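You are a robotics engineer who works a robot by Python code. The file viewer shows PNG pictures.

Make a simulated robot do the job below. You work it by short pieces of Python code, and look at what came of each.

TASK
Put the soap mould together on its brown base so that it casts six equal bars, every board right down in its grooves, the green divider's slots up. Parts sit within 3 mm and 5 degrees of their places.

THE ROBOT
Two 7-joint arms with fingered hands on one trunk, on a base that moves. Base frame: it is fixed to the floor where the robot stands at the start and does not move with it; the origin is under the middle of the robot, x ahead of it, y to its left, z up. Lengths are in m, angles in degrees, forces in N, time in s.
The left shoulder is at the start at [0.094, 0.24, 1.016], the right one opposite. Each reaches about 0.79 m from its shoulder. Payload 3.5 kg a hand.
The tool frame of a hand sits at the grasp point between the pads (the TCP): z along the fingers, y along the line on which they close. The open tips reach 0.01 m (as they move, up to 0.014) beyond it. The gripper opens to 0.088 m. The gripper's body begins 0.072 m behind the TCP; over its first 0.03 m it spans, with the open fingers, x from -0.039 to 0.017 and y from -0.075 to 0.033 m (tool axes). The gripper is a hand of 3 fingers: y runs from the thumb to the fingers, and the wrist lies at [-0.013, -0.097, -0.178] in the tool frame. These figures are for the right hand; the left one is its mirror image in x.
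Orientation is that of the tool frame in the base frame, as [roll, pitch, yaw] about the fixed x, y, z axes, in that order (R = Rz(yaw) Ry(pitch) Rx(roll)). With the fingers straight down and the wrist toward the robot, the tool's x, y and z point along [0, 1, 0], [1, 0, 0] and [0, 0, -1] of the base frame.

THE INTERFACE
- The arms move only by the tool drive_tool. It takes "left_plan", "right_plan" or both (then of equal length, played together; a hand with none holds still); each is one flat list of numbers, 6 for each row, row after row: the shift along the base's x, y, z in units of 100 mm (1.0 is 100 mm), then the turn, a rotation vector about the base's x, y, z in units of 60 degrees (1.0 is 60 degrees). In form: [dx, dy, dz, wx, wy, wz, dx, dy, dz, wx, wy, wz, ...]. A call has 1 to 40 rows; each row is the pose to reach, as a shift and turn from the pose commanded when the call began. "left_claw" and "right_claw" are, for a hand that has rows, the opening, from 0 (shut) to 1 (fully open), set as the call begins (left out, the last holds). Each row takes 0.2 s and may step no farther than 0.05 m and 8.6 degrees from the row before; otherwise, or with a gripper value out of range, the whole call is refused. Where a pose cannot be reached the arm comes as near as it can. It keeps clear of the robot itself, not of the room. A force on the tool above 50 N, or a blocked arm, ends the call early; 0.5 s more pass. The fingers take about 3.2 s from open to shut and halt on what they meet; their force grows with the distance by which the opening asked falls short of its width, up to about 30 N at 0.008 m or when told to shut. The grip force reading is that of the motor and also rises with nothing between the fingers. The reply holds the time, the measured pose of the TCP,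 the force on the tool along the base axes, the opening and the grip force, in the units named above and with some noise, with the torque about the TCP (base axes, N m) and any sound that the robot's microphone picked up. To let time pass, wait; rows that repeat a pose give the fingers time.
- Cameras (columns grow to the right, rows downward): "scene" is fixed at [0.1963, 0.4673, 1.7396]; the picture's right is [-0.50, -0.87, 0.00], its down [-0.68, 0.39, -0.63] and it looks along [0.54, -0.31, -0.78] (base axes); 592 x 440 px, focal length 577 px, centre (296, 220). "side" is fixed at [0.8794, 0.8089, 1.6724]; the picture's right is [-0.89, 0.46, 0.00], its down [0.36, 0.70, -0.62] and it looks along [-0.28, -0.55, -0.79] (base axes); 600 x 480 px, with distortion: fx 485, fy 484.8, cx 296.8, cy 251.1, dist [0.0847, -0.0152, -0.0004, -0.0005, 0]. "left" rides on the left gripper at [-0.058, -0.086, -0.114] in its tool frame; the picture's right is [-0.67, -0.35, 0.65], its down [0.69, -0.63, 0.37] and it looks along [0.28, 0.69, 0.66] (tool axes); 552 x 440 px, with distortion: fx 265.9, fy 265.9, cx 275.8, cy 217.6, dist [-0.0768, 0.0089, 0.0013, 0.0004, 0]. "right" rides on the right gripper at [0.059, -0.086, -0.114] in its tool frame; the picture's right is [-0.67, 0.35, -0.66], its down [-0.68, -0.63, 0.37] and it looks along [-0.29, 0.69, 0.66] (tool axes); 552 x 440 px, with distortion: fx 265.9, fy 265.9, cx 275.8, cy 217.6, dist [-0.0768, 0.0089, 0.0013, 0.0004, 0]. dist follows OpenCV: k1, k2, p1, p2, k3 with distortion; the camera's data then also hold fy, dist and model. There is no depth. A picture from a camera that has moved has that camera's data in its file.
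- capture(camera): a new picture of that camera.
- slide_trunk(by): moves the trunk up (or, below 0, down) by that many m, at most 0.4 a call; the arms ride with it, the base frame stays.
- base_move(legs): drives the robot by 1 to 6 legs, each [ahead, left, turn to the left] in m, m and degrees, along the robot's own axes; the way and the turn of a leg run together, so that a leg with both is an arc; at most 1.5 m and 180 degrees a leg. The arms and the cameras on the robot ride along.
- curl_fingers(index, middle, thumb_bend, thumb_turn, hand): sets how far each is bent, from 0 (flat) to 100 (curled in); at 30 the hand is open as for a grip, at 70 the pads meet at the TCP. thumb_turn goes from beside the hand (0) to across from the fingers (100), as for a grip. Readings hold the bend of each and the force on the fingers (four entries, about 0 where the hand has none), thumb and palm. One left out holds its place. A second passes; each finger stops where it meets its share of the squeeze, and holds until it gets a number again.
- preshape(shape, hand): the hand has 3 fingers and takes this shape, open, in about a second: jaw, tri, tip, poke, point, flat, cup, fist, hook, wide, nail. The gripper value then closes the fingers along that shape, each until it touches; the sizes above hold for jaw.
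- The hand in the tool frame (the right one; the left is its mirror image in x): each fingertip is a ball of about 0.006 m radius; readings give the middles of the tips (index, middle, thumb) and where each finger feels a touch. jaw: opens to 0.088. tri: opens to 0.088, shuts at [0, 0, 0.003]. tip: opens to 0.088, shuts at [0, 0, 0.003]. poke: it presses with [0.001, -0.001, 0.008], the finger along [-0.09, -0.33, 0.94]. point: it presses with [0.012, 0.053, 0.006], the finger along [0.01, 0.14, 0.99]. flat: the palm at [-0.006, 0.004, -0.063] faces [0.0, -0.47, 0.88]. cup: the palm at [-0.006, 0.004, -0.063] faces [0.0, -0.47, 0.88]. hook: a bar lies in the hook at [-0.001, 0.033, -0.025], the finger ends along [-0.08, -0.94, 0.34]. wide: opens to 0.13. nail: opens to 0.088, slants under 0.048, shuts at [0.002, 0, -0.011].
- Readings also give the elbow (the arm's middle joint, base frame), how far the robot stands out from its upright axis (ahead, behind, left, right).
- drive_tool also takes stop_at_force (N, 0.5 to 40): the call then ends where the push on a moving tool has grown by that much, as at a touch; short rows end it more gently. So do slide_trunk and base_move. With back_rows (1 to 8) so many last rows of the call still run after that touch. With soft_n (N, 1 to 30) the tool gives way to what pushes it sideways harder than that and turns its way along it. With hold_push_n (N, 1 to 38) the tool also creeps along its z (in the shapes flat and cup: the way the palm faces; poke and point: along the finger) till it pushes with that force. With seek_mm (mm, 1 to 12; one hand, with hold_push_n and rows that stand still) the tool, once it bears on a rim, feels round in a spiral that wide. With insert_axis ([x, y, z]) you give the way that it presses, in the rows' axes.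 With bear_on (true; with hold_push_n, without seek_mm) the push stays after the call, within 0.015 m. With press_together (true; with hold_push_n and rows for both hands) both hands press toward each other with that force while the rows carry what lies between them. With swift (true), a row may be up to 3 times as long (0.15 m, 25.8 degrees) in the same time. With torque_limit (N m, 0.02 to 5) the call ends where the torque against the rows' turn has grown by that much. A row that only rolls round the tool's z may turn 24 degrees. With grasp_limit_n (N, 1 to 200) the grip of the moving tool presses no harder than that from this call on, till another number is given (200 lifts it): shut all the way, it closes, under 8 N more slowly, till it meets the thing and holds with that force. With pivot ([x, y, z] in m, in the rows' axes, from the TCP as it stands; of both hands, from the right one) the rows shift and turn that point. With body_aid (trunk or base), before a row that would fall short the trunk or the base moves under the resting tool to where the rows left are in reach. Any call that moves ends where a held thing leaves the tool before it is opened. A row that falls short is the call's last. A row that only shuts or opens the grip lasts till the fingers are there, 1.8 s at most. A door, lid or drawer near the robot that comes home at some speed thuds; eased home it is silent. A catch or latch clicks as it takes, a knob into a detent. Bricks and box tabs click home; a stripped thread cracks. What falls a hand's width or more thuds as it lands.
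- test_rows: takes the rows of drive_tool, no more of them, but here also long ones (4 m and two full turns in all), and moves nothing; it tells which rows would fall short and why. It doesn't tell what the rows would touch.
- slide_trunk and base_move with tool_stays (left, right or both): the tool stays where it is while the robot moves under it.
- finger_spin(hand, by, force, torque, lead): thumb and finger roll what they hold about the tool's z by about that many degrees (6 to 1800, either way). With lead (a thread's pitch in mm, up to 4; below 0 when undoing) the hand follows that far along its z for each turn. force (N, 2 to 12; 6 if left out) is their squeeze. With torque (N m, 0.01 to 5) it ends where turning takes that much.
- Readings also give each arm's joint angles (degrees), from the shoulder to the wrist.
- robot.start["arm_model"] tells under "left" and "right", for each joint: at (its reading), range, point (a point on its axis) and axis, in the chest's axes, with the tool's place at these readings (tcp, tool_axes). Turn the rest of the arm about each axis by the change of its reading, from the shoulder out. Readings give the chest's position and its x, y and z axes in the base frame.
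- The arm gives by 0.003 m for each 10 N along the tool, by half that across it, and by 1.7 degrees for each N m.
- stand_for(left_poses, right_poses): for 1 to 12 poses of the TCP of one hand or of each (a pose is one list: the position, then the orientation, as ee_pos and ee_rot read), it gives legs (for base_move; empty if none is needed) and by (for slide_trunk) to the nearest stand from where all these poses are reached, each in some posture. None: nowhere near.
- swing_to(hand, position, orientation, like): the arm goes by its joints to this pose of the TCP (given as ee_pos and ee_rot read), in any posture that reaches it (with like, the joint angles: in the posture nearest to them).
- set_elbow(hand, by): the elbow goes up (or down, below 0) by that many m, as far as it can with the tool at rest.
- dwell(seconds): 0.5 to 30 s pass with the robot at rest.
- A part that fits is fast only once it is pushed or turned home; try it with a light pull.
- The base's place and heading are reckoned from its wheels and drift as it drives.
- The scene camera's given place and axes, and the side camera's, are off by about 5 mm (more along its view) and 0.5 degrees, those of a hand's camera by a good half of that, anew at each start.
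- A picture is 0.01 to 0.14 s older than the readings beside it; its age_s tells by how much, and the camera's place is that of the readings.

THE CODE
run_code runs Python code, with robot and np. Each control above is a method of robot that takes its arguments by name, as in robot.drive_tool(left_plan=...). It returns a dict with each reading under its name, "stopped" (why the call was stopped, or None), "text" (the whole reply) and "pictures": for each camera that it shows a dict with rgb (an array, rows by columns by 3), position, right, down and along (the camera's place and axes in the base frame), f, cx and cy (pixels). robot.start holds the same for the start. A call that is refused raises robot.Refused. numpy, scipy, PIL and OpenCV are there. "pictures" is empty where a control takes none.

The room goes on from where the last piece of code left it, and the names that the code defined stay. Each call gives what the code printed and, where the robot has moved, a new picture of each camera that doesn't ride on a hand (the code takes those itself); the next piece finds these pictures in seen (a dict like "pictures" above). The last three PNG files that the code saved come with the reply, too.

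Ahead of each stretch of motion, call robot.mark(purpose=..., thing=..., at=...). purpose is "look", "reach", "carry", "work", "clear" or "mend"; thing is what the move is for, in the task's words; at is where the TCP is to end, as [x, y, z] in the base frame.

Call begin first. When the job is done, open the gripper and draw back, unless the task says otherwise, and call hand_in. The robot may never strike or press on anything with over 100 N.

Request:
begin()

```text
The code runs in /workdir/runs/start0.
time: 0.0
left_ee_pos: [0.3628, 0.4314, 1.1427]
left_ee_rot: [-179.9, 0.1, 90.0]
left_ft_force: [-0.2, -0.4, -0.3]
left_ft_torque: [-0.01, -0.02, -0.01]
left_grip_width: 0.0878
left_gripper_force: 0.1
left_shape: jaw
left_bend: [30.0, 30.0, 30.0, 97.0]
left_finger forces: [0.0, 0.0, 0.0, 0.1, 0.0, 0.1]
left_fingertips: [[-0.0049, 0.0491, 0.0027], [0.0085, 0.0495, 0.0031], [0.0001, -0.0498, 0.0016]]
left_joint angles: [-17.3, 99.7, 92.8, 104.5, 155.6, -137.9, 77.4]
left_elbow: [0.1142, 0.5327, 1.0921]
right_ee_pos: [0.4045, -0.0123, 1.092]
right_ee_rot: [-179.9, 0.0, 90.1]
right_ft_force: [0.3, -0.3, 0.5]
right_ft_torque: [0.0, 0.03, 0.0]
right_grip_width: 0.0875
right_gripper_force: 0.2
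right_shape: jaw
right_bend: [30.0, 30.0, 30.0, 97.0]
right_finger forces: [0.0, 0.1, 0.0, 0.0, 0.0, 0.0]
right_fingertips: [[0.0052, 0.0487, 0.0026], [-0.0095, 0.0496, 0.0024], [-0.0006, -0.0501, 0.0011]]
right_joint angles: [148.0, 53.5, -74.3, 116.8, -117.9, 115.9, -122.4]
right_elbow: [0.3243, -0.3134, 1.2513]
trunk travel left (down, up): [-0.113, 0.342]
robot x, y, heading: [0.0032, 0.0022, -0.1]
stands out: [0.469, 0.24, 0.597, 0.367]
chest position: [0.0632, 0.0019, 1.0238]
chest axes: [[0.9524, -0.0004, -0.3048], [0.0, 1.0, -0.0014], [0.3048, 0.0014, 0.9524]]
at 0 s; pictures: scene, side
```

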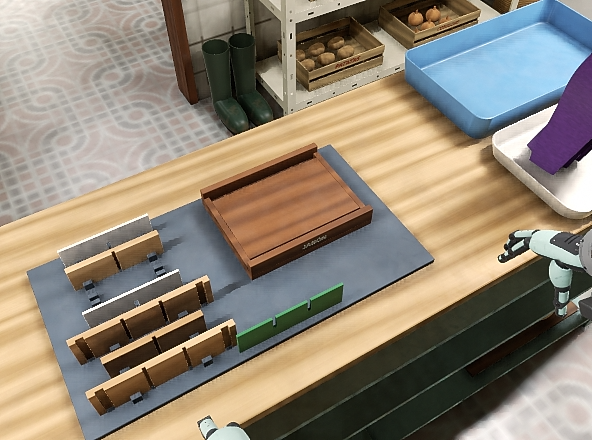

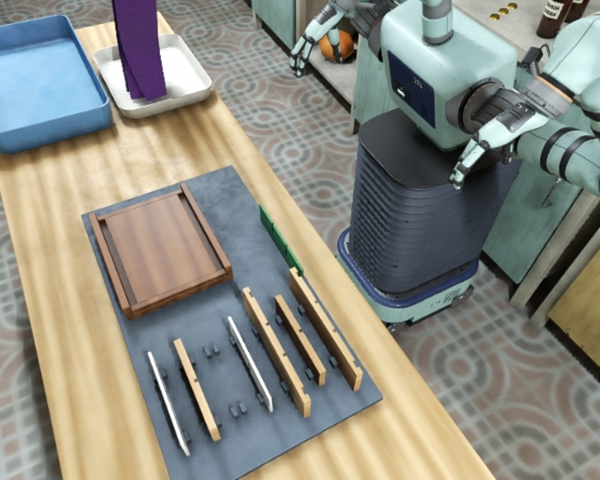

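```python
import numpy as np, cv2, json
from PIL import Image
print(robot.start.keys())
P=robot.start['pictures']
for k,v in P.items():
    print(k,{a:b for a,b in v.items() if a!='rgb'})
print(robot.start['arm_model'])
def crop(img,x0,y0,x1,y1,s,name):
    im=Image.fromarray(img[y0:y1,x0:x1]).resize(((x1-x0)*s,(y1-y0)*s),Image.BICUBIC); im.save(name)
crop(P['scene']['rgb'],20,190,280,440,5,'a.png')
crop(P['scene']['rgb'],180,130,400,360,5,'b.png')
crop(P['side']['rgb'],130,240,390,480,5,'c.png')
```

```text
dict_keys(['stopped', 'text', 'time', 'left_ee_pos', 'left_ee_rot', 'left_ft_force', 'left_ft_torque', 'left_grip_width', 'left_gripper_force', 'left_shape', 'left_bend', 'left_finger forces', 'left_fingertips', 'left_joint angles', 'left_elbow', 'right_ee_pos', 'right_ee_rot', 'right_ft_force', 'right_ft_torque', 'right_grip_width', 'right_gripper_force', 'right_shape', 'right_bend', 'right_finger forces', 'right_fingertips', 'right_joint angles', 'right_elbow', 'trunk travel left (down, up)', 'robot x, y, heading', 'stands out', 'chest position', 'chest axes', 'pictures', 'arm_model'])
scene {'position': array([0.1963, 0.4673, 1.7396]), 'right': array([-0.4986, -0.8668,  0.    ]), 'down': array([-0.6766,  0.3892, -0.6251]), 'along': array([ 0.5418, -0.3117, -0.7806]), 'f': 576.6, 'cx': 296.0, 'cy': 220.0, 'age_s': 0.133}
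right {'position': array([0.3185, 0.0462, 1.2078]), 'right': array([ 0.3506, -0.6697,  0.6547]), 'down': array([-0.6304, -0.6857, -0.364 ]), 'along': array([ 0.6927, -0.285 , -0.6626]), 'f': 265.9, 'cx': 275.8, 'cy': 217.6, 'fy': 265.9, 'dist': array([-0.0768,  0.0089,  0.0013,  0.0004,  0.    ]), 'model': 'radial', 'age_s': 0.127}
left {'position': array([0.2761, 0.3751, 1.258 ]), 'right': array([-0.3503, -0.6689, -0.6556]), 'down': array([-0.6287,  0.6868, -0.3648]), 'along': array([ 0.6944,  0.2844, -0.661 ]), 'f': 265.9, 'cx': 275.8, 'cy': 217.6, 'fy': 265.9, 'dist': array([-0.0768,  0.0089,  0.0013,  0.0004,  0.    ]), 'model': 'radial', 'age_s': 0.133}
side {'position': array([0.8794, 0.8089, 1.6724]), 'right': array([-0.8873,  0.4612,  0.    ]), 'down': array([ 0.3633,  0.6988, -0.6162]), 'along': array([-0.2842, -0.5468, -0.7876]), 'f': 485.0, 'cx': 296.8, 'cy': 251.1, 'fy': 484.8, 'dist': array([ 0.0847, -0.0152, -0.0004, -0.0005,  0.    ]), 'model': 'radial', 'age_s': 0.118}
{'left': {'at': [-17.26, 99.75, 92.84, 104.54, 155.56, -137.92, 77.36], 'range': [[-66.0, 170.0], [-23.0, 147.0], [-147.0, 147.0], [2.0, 144.0], [-164.0, 164.0], [-164.0, 164.0], [-172.0, 172.0]], 'point': [[0.0363, 0.1716, 0.0007], [0.0304, 0.2387, 0.0016], [0.0268, 0.3275, 0.0175], [0.0256, 0.5302, 0.0822], [0.0487, 0.5196, 0.1747], [0.0964, 0.4413, 0.3461], [0.1414, 0.4413, 0.3145]], 'axis': [[0.0014, -0.9549, -0.2968], [0.9558, 0.0885, -0.2802], [0.0394, -0.9836, -0.1761], [0.9691, 0.0806, -0.2331], [-0.2456, 0.4032, -0.8815], [-0.895, -0.1884, -0.4042], [-0.8182, -0.0012, 0.5749]], 'slides': [False, False, False, False, False, False, False], 'tcp': [0.2433, 0.4289, 0.2067], 'tool_axes': [[0.0002, 1.0, 0.0022], [0.9516, -0.0008, 0.3075], [0.3075, 0.0021, -0.9516]]}, 'right': {'at': [148.02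, 53.47, -74.35, 116.77, -117.89, 115.92, -122.38], 'range': [[-66.0, 170.0], [-23.0, 147.0], [-147.0, 147.0], [2.0, 144.0], [-164.0, 164.0], [-164.0, 164.0], [-172.0, 172.0]], 'point': [[0.0365, -0.1745, 0.0002], [0.0469, -0.231, 0.0353], [0.0853, -0.2639, 0.1102], [0.1768, -0.3139, 0.2956], [0.177, -0.2206, 0.3179], [0.1523, -0.028, 0.3096], [0.1972, -0.0279, 0.2779]], 'axis': [[-0.0005, -0.9557, 0.2942], [0.8499, -0.1555, -0.5035], [0.4244, -0.3642, 0.829], [-0.9026, -0.098, 0.4191], [-0.1275, 0.9909, -0.0428], [-0.0128, 0.4649, -0.8853], [0.8177, 0.0021, -0.5757]], 'slides': [False, False, False, False, False, False, False], 'tcp': [0.299, -0.0149, 0.17], 'tool_axes': [[-0.0016, 1.0, 0.0012], [0.9519, 0.0012, 0.3065], [0.3065, 0.0017, -0.9519]]}}
at 0 s; pictures: a.png, b.png, c.png
```

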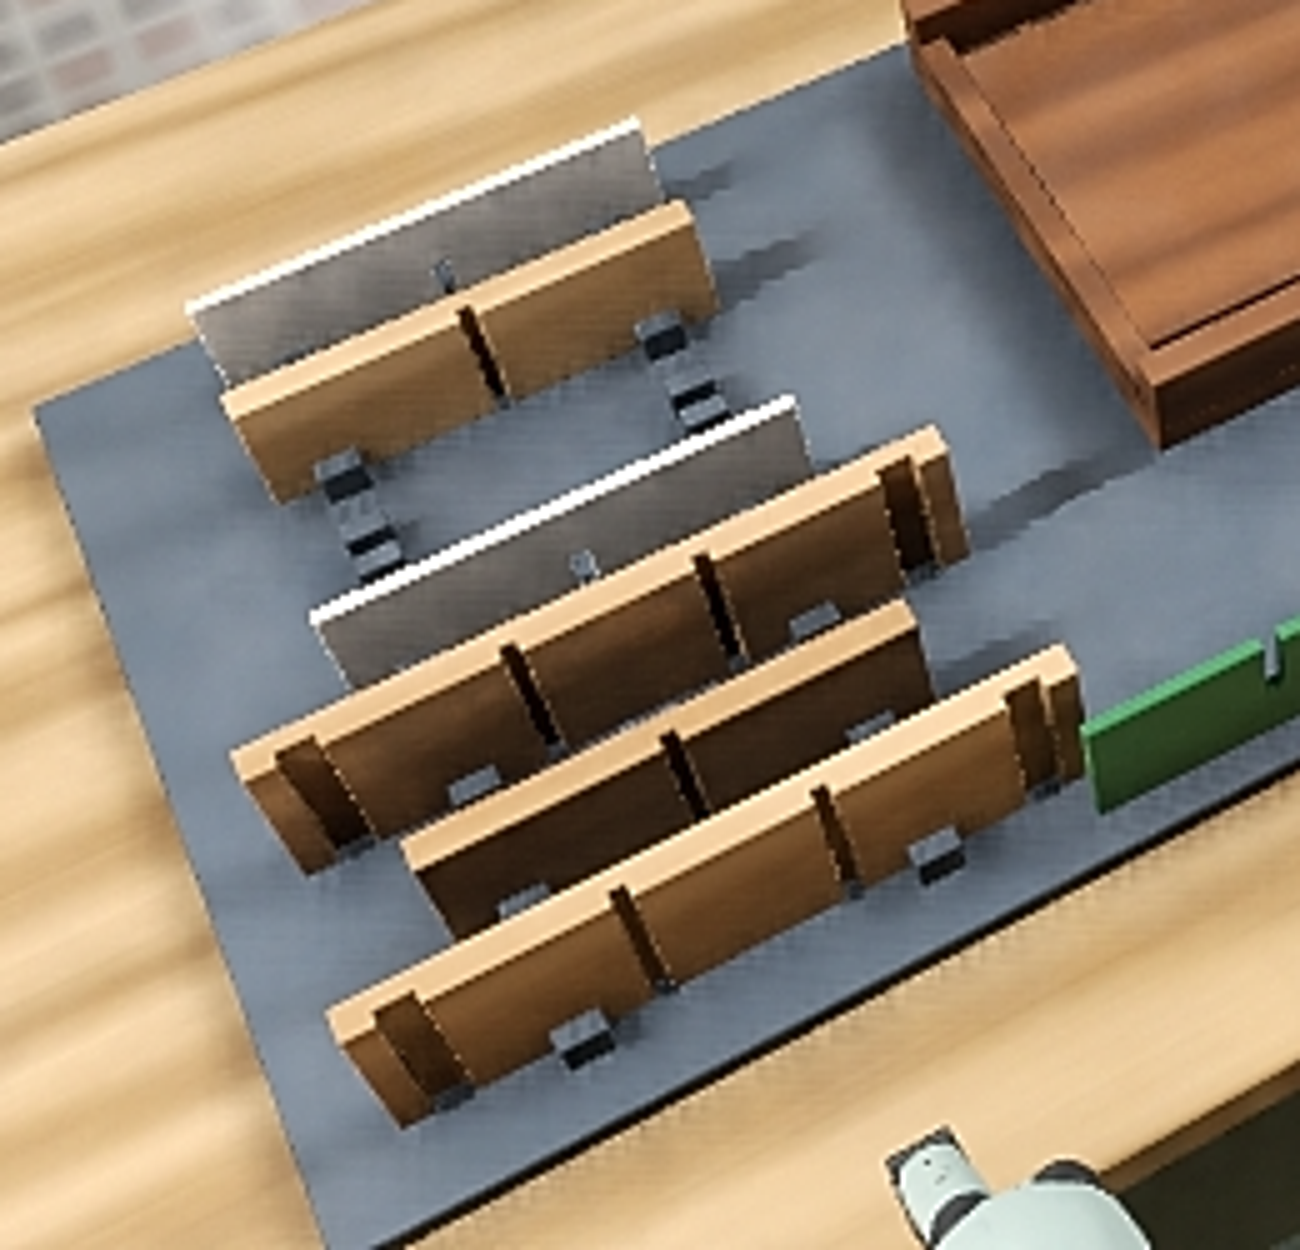

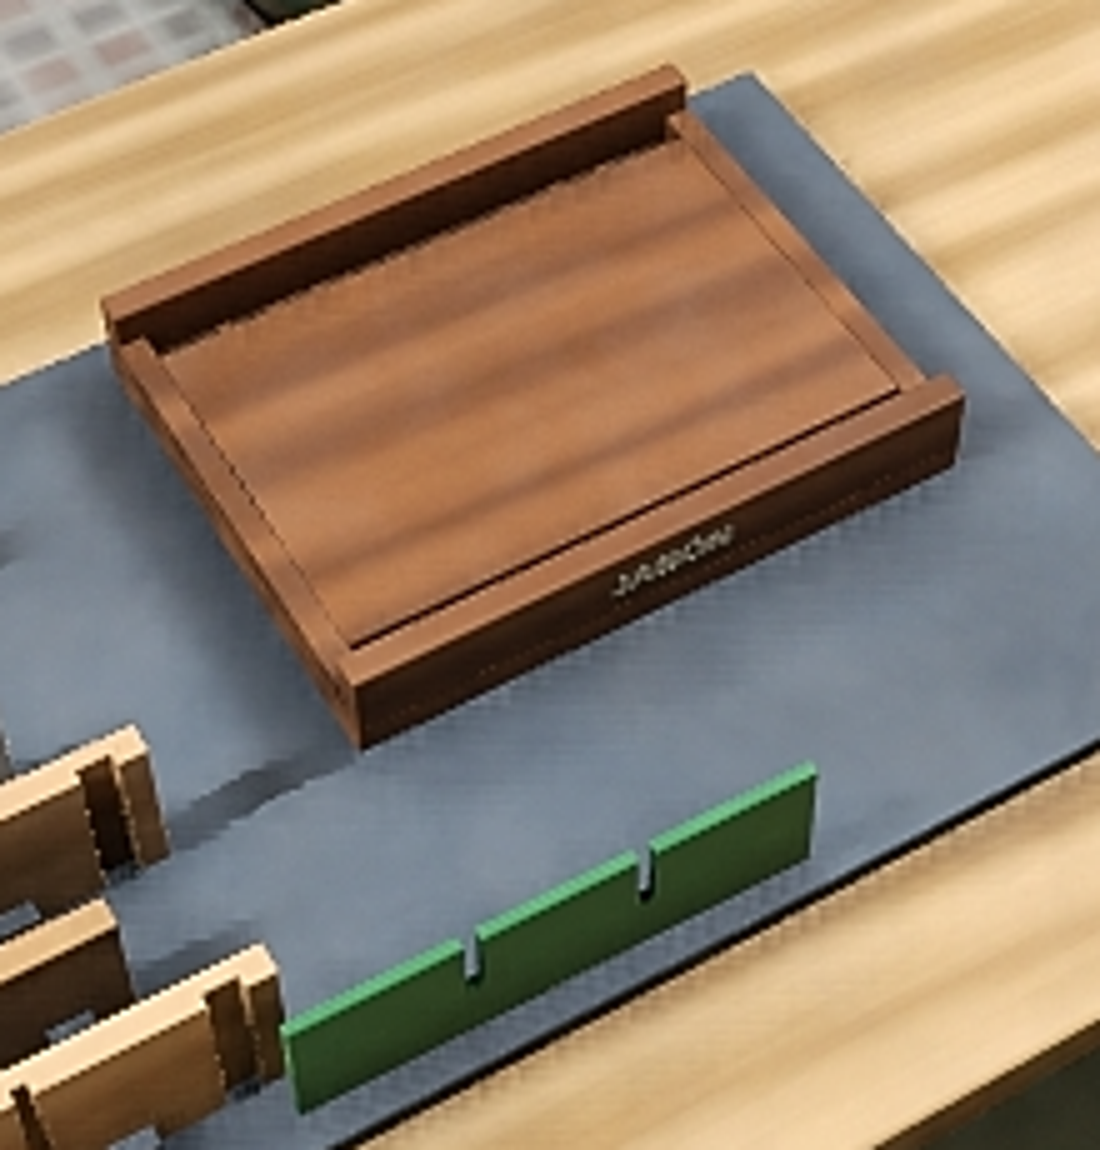

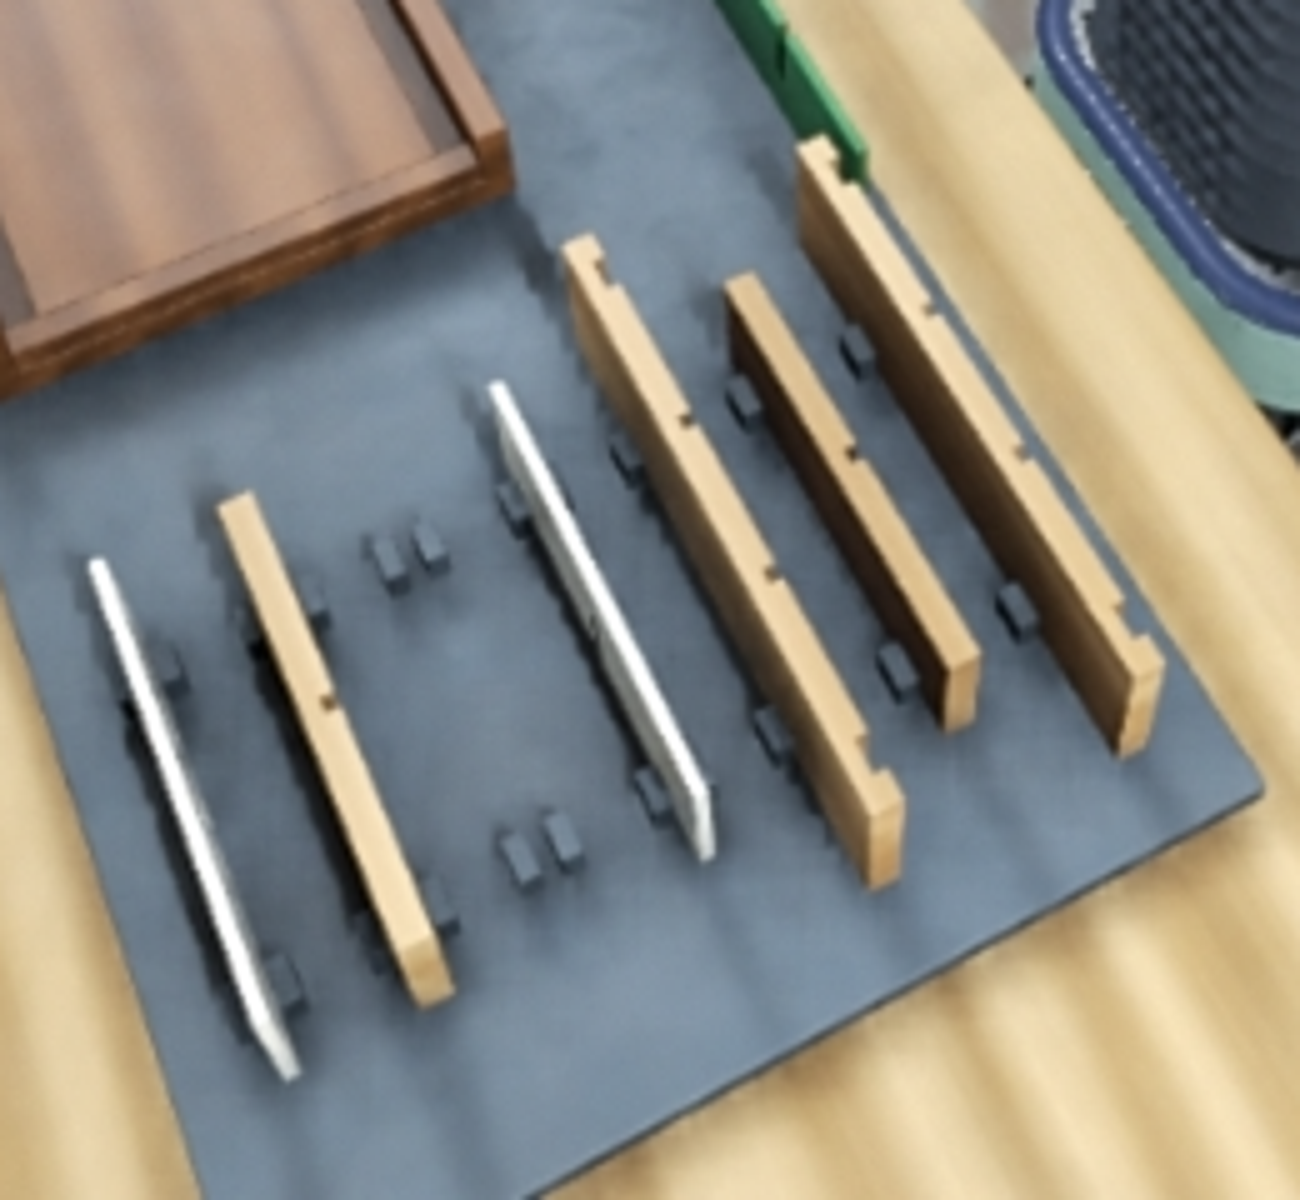

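```python
crop(P['left']['rgb'],0,0,552,440,2,'a.png')
crop(P['right']['rgb'],0,0,552,440,2,'b.png')
crop(P['side']['rgb'],70,150,320,340,5,'c.png')
```

```text
at 0 s; pictures: a.png, b.png, c.png
```

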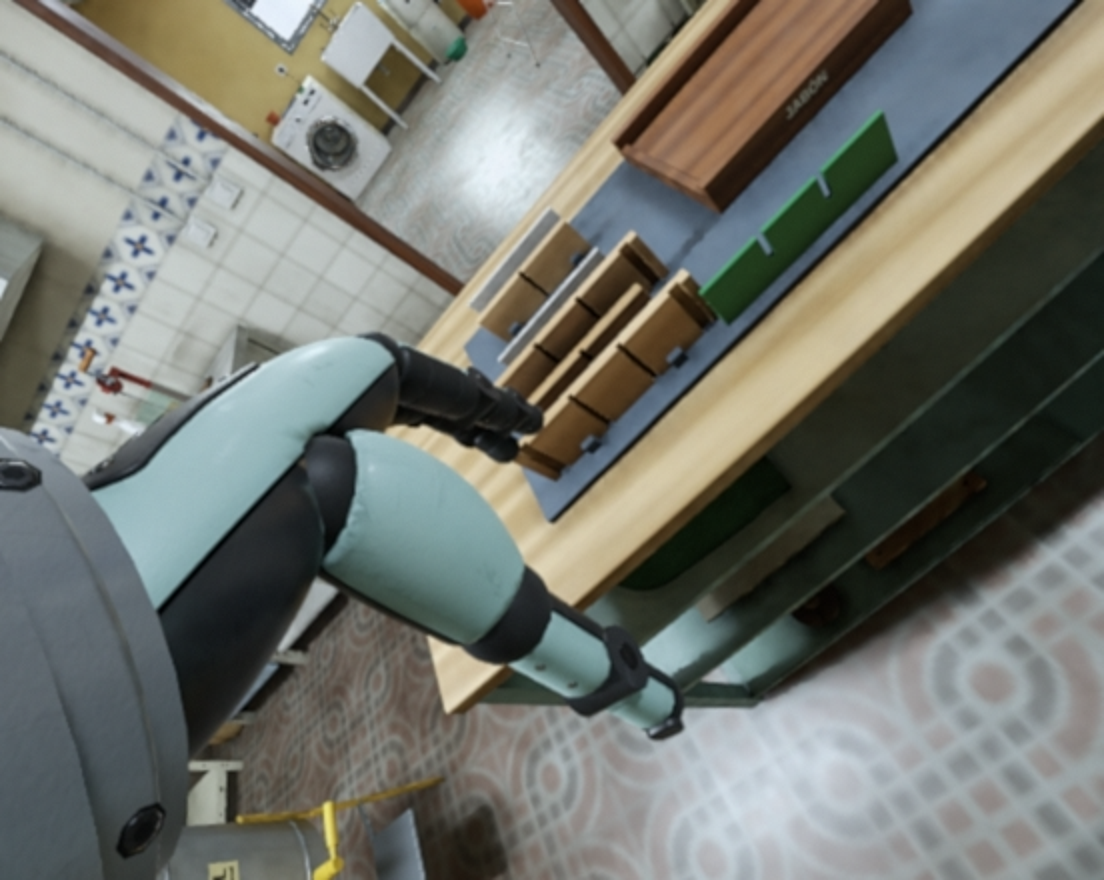

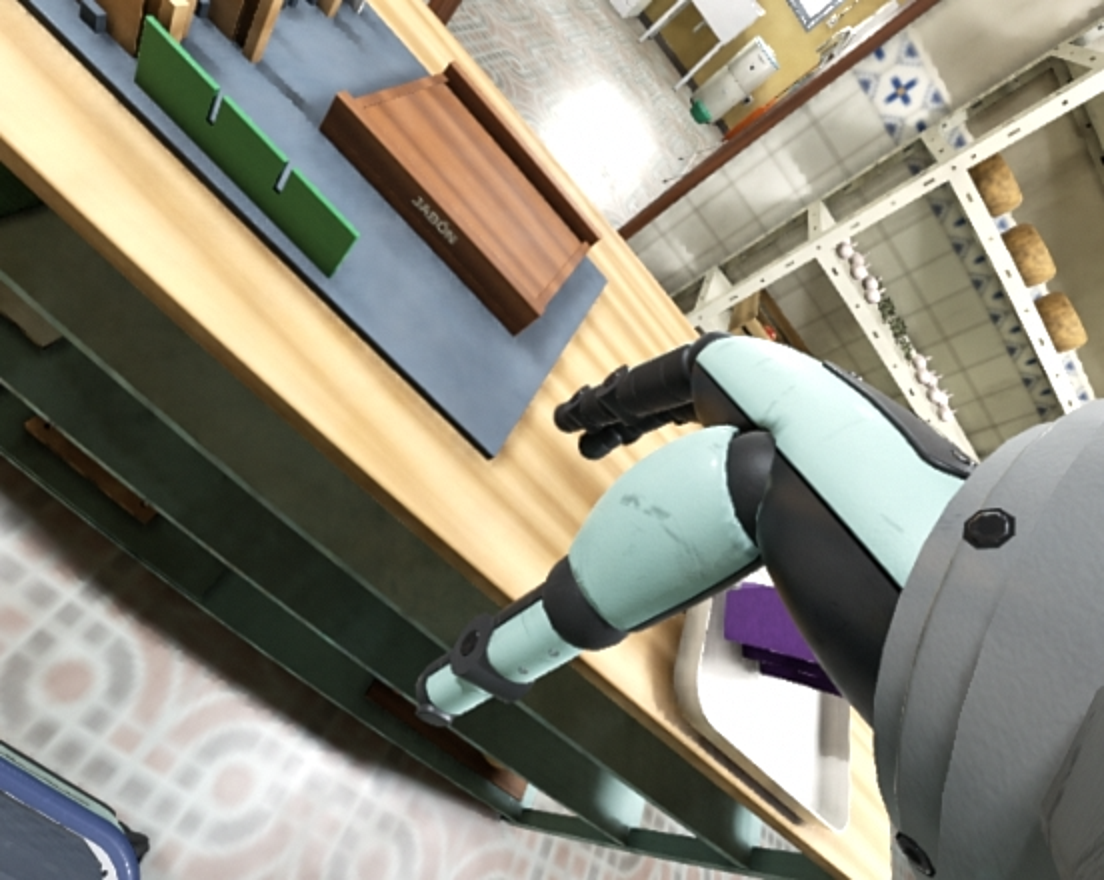

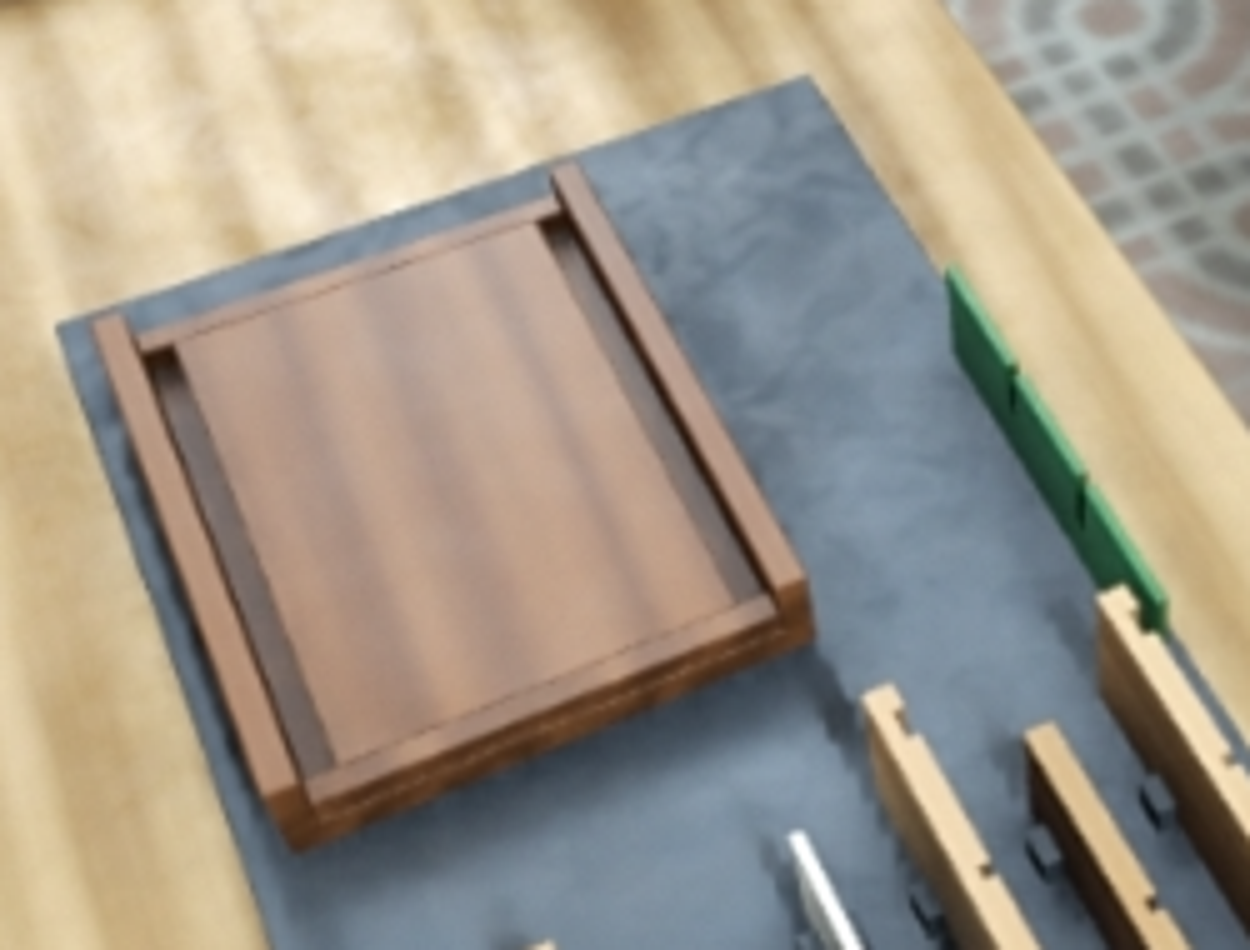

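```python
from scipy.spatial.transform import Rotation as Rot
from scipy.optimize import least_squares
def avgcap(cam,n=6):
    ims=[];last=None;ps=[]
    for i in range(n):
        r=robot.capture(camera=cam); p=r['pictures'][cam]; ims.append(p['rgb'].astype(float)); ps.append(p); last=r
    q=dict(ps[-1]); q['rgbf']=np.mean(ims,0); q['rgb']=np.clip(q['rgbf']+0.5,0,255).astype(np.uint8)
    for k in ['position','right','down','along']: q[k]=np.mean([p[k] for p in ps],0)
    q['reply']={k:v for k,v in last.items() if k!='pictures'}
    return q
S0={c:avgcap(c) for c in ['scene','side','left','right']}
print(S0['left']['reply'].keys(), S0['left']['reply']['text'])
def camR(c):
    M=np.array([c['right'],c['down'],c['along']]); U,_,Vt=np.linalg.svd(M); return U@Vt
def Kof(c):
    return np.array([[c['f'],0,c['cx']],[0,c.get('fy',c['f']),c['cy']],[0,0,1.]]), np.array(c.get('dist',np.zeros(5)),float)
def proj(c,X):
    X=np.atleast_2d(X).astype(float); Y=(X-c['position'])@camR(c).T
    K,d=Kof(c); x=Y[:,0]/Y[:,2]; y=Y[:,1]/Y[:,2]; r2=x*x+y*y
    k=1+d[0]*r2+d[1]*r2**2+d[4]*r2**3
    xd=x*k+2*d[2]*x*y+d[3]*(r2+2*x*x); yd=y*k+d[2]*(r2+2*y*y)+2*d[3]*x*y
    return np.c_[K[0,0]*xd+K[0,2],K[1,1]*yd+K[1,2]]
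def ray(c,uv):
    K,d=Kof(c); p=cv2.undistortPointsIter(np.array([[uv]],float),K,d,None,None,(3,50,1e-9))[0,0]
    v=camR(c).T@np.array([p[0],p[1],1]); return v/np.linalg.norm(v)
def onz(c,uv,z):
    v=ray(c,uv); return c['position']+v*(z-c['position'][2])/v[2]
def tri(obs):
    A=np.zeros((3,3));b=np.zeros(3)
    for c,uv in obs:
        v=ray(c,uv); M=np.eye(3)-np.outer(v,v); A+=M; b+=M@c['position']
    X=np.linalg.solve(A,b); return X,[np.round(proj(c,X)[0]-uv,1) for c,uv in obs]
A=lambda u,v:(20+(u+.5)/5-.5,190+(v+.5)/5-.5)
B=lambda u,v:(180+(u+.5)/5-.5,130+(v+.5)/5-.5)
C=lambda u,v:(130+(u+.5)/5-.5,240+(v+.5)/5-.5)
D=lambda u,v:(70+(u+.5)/5-.5,150+(v+.5)/5-.5)
sc,sd=S0['scene'],S0['side']
np.set_printoptions(precision=4,suppress=True,linewidth=160)
pts={
'base near-left top':(B(358,683),D(806,577)),
'base near-left bot':(B(362,750),D(815,640)),
'base near-right top':(B(964,397),D(576,162)),
'base far-right top':(B(671,63),D(92,320)),
'base far-left top':(B(101,300),D(265,795)),
'mat far right':(B(750,70),D(56,326)),
'green right top':(B(816,765),D(952,266)),
'L1 left top near':(A(343,1045),C(1165,660)),
'L1 left top far':(A(327,1015),C(1133,678)),
'L1 right top far':(A(1062,645),C(797,148)),
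'E1 left top far':(A(402,843),C(948,668)),
'E1 right top far':(A(903,598),C(723,283)),
'L2 left top far':(A(230,753),C(870,815)),
'L2 right top far':(A(935,424),C(561,245)),
'W1 left top':(A(311,616),C(703,793)),
'W1 right top':(A(794,400),C(496,383)),
'E2 left top far':(A(220,394),C(397,950)),
'E2 right top far':(A(682,199),C(218,503)),
'W2 left top':(A(187,308),C(260,1020)),
'W2 right top':(A(638,122),C(97,561)),
}
for k,(a,b) in pts.items():
    X,e=tri([(sc,a),(sd,b)]); print(k,X,e)
```

```text
dict_keys(['stopped', 'text', 'taken']) taken
base near-left top [0.731  0.2484 0.9005] [array([ 1. , -2.1]), array([1.6, 1.4])]
base near-left bot [0.7317 0.2489 0.8577] [array([ 1.2, -2.3]), array([1.7, 1.5])]
base near-right top [ 0.7327 -0.0106  0.9024] [array([ 1. , -2.5]), array([1.7, 1.7])]
base far-right top [ 0.9432 -0.0076  0.9045] [array([ 1. , -2.7]), array([2.3, 2.1])]
base far-left top [0.9423 0.252  0.9015] [array([ 1.2, -2.8]), array([2.5, 2.1])]
mat far right [ 0.962  -0.0605  0.859 ] [array([ 0.9, -2.4]), array([2. , 1.8])]
green right top [0.6146 0.1338 0.9149] [array([ 0.9, -1.8]), array([1.2, 1.1])]
L1 left top near [0.6273 0.5648 0.9241] [array([ 2.2, -2.8]), array([2.4, 1.7])]
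L1 left top far [0.6393 0.5657 0.9233] [array([ 2.5, -3.2]), array([2.8, 2. ])]
L1 right top far [0.6414 0.3266 0.9247] [array([ 1.4, -2.6]), array([1.9, 1.5])]
E1 left top far [0.6882 0.5307 0.9114] [array([ 2.2, -2.9]), array([2.6, 1.9])]
E1 right top far [0.6896 0.3618 0.9131] [array([ 1.6, -2.7]), array([2.1, 1.7])]
L2 left top far [0.7365 0.5665 0.9243] [array([ 2.3, -2.9]), array([2.8, 2.1])]
L2 right top far [0.7384 0.3268 0.9255] [array([ 1.4, -2.6]), array([2.1, 1.7])]
W1 left top [0.7787 0.5317 0.9138] [array([ 1.8, -2.5]), array([2.4, 1.9])]
W1 right top [0.78   0.3625 0.9131] [array([ 1.5, -2.7]), array([2.2, 1.8])]
E2 left top far [0.8814 0.5325 0.9126] [array([ 2. , -2.8]), array([2.9, 2.4])]
E2 right top far [0.882  0.3633 0.9137] [array([ 1.5, -2.9]), array([2.7, 2.2])]
W2 left top [0.9245 0.5323 0.9117] [array([ 2. , -2.9]), array([3.1, 2.6])]
W2 right top [0.9248 0.3644 0.9129] [array([ 1.4, -2.7]), array([2.6, 2.1])]
at 0 s; pictures: none, as the robot has not moved
```

```python
def cropg(img,x0,y0,x1,y1,s,name,gamma=1.0):
    a=(np.clip(img[y0:y1,x0:x1]/255.,0,1)**gamma*255).astype(np.float32)
    a=cv2.resize(a,None,fx=s,fy=s,interpolation=cv2.INTER_CUBIC)
    Image.fromarray(np.clip(a,0,255).astype(np.uint8)).save(name)
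cropg(S0['left']['rgbf'],220,0,470,270,5,'a.png',0.7)
cropg(S0['right']['rgbf'],30,0,320,240,5,'b.png',0.8)
cropg(S0['scene']['rgbf'],60,300,190,430,10,'c.png',0.7)
```

```text
at 0 s; pictures: a.png, b.png, c.png
```

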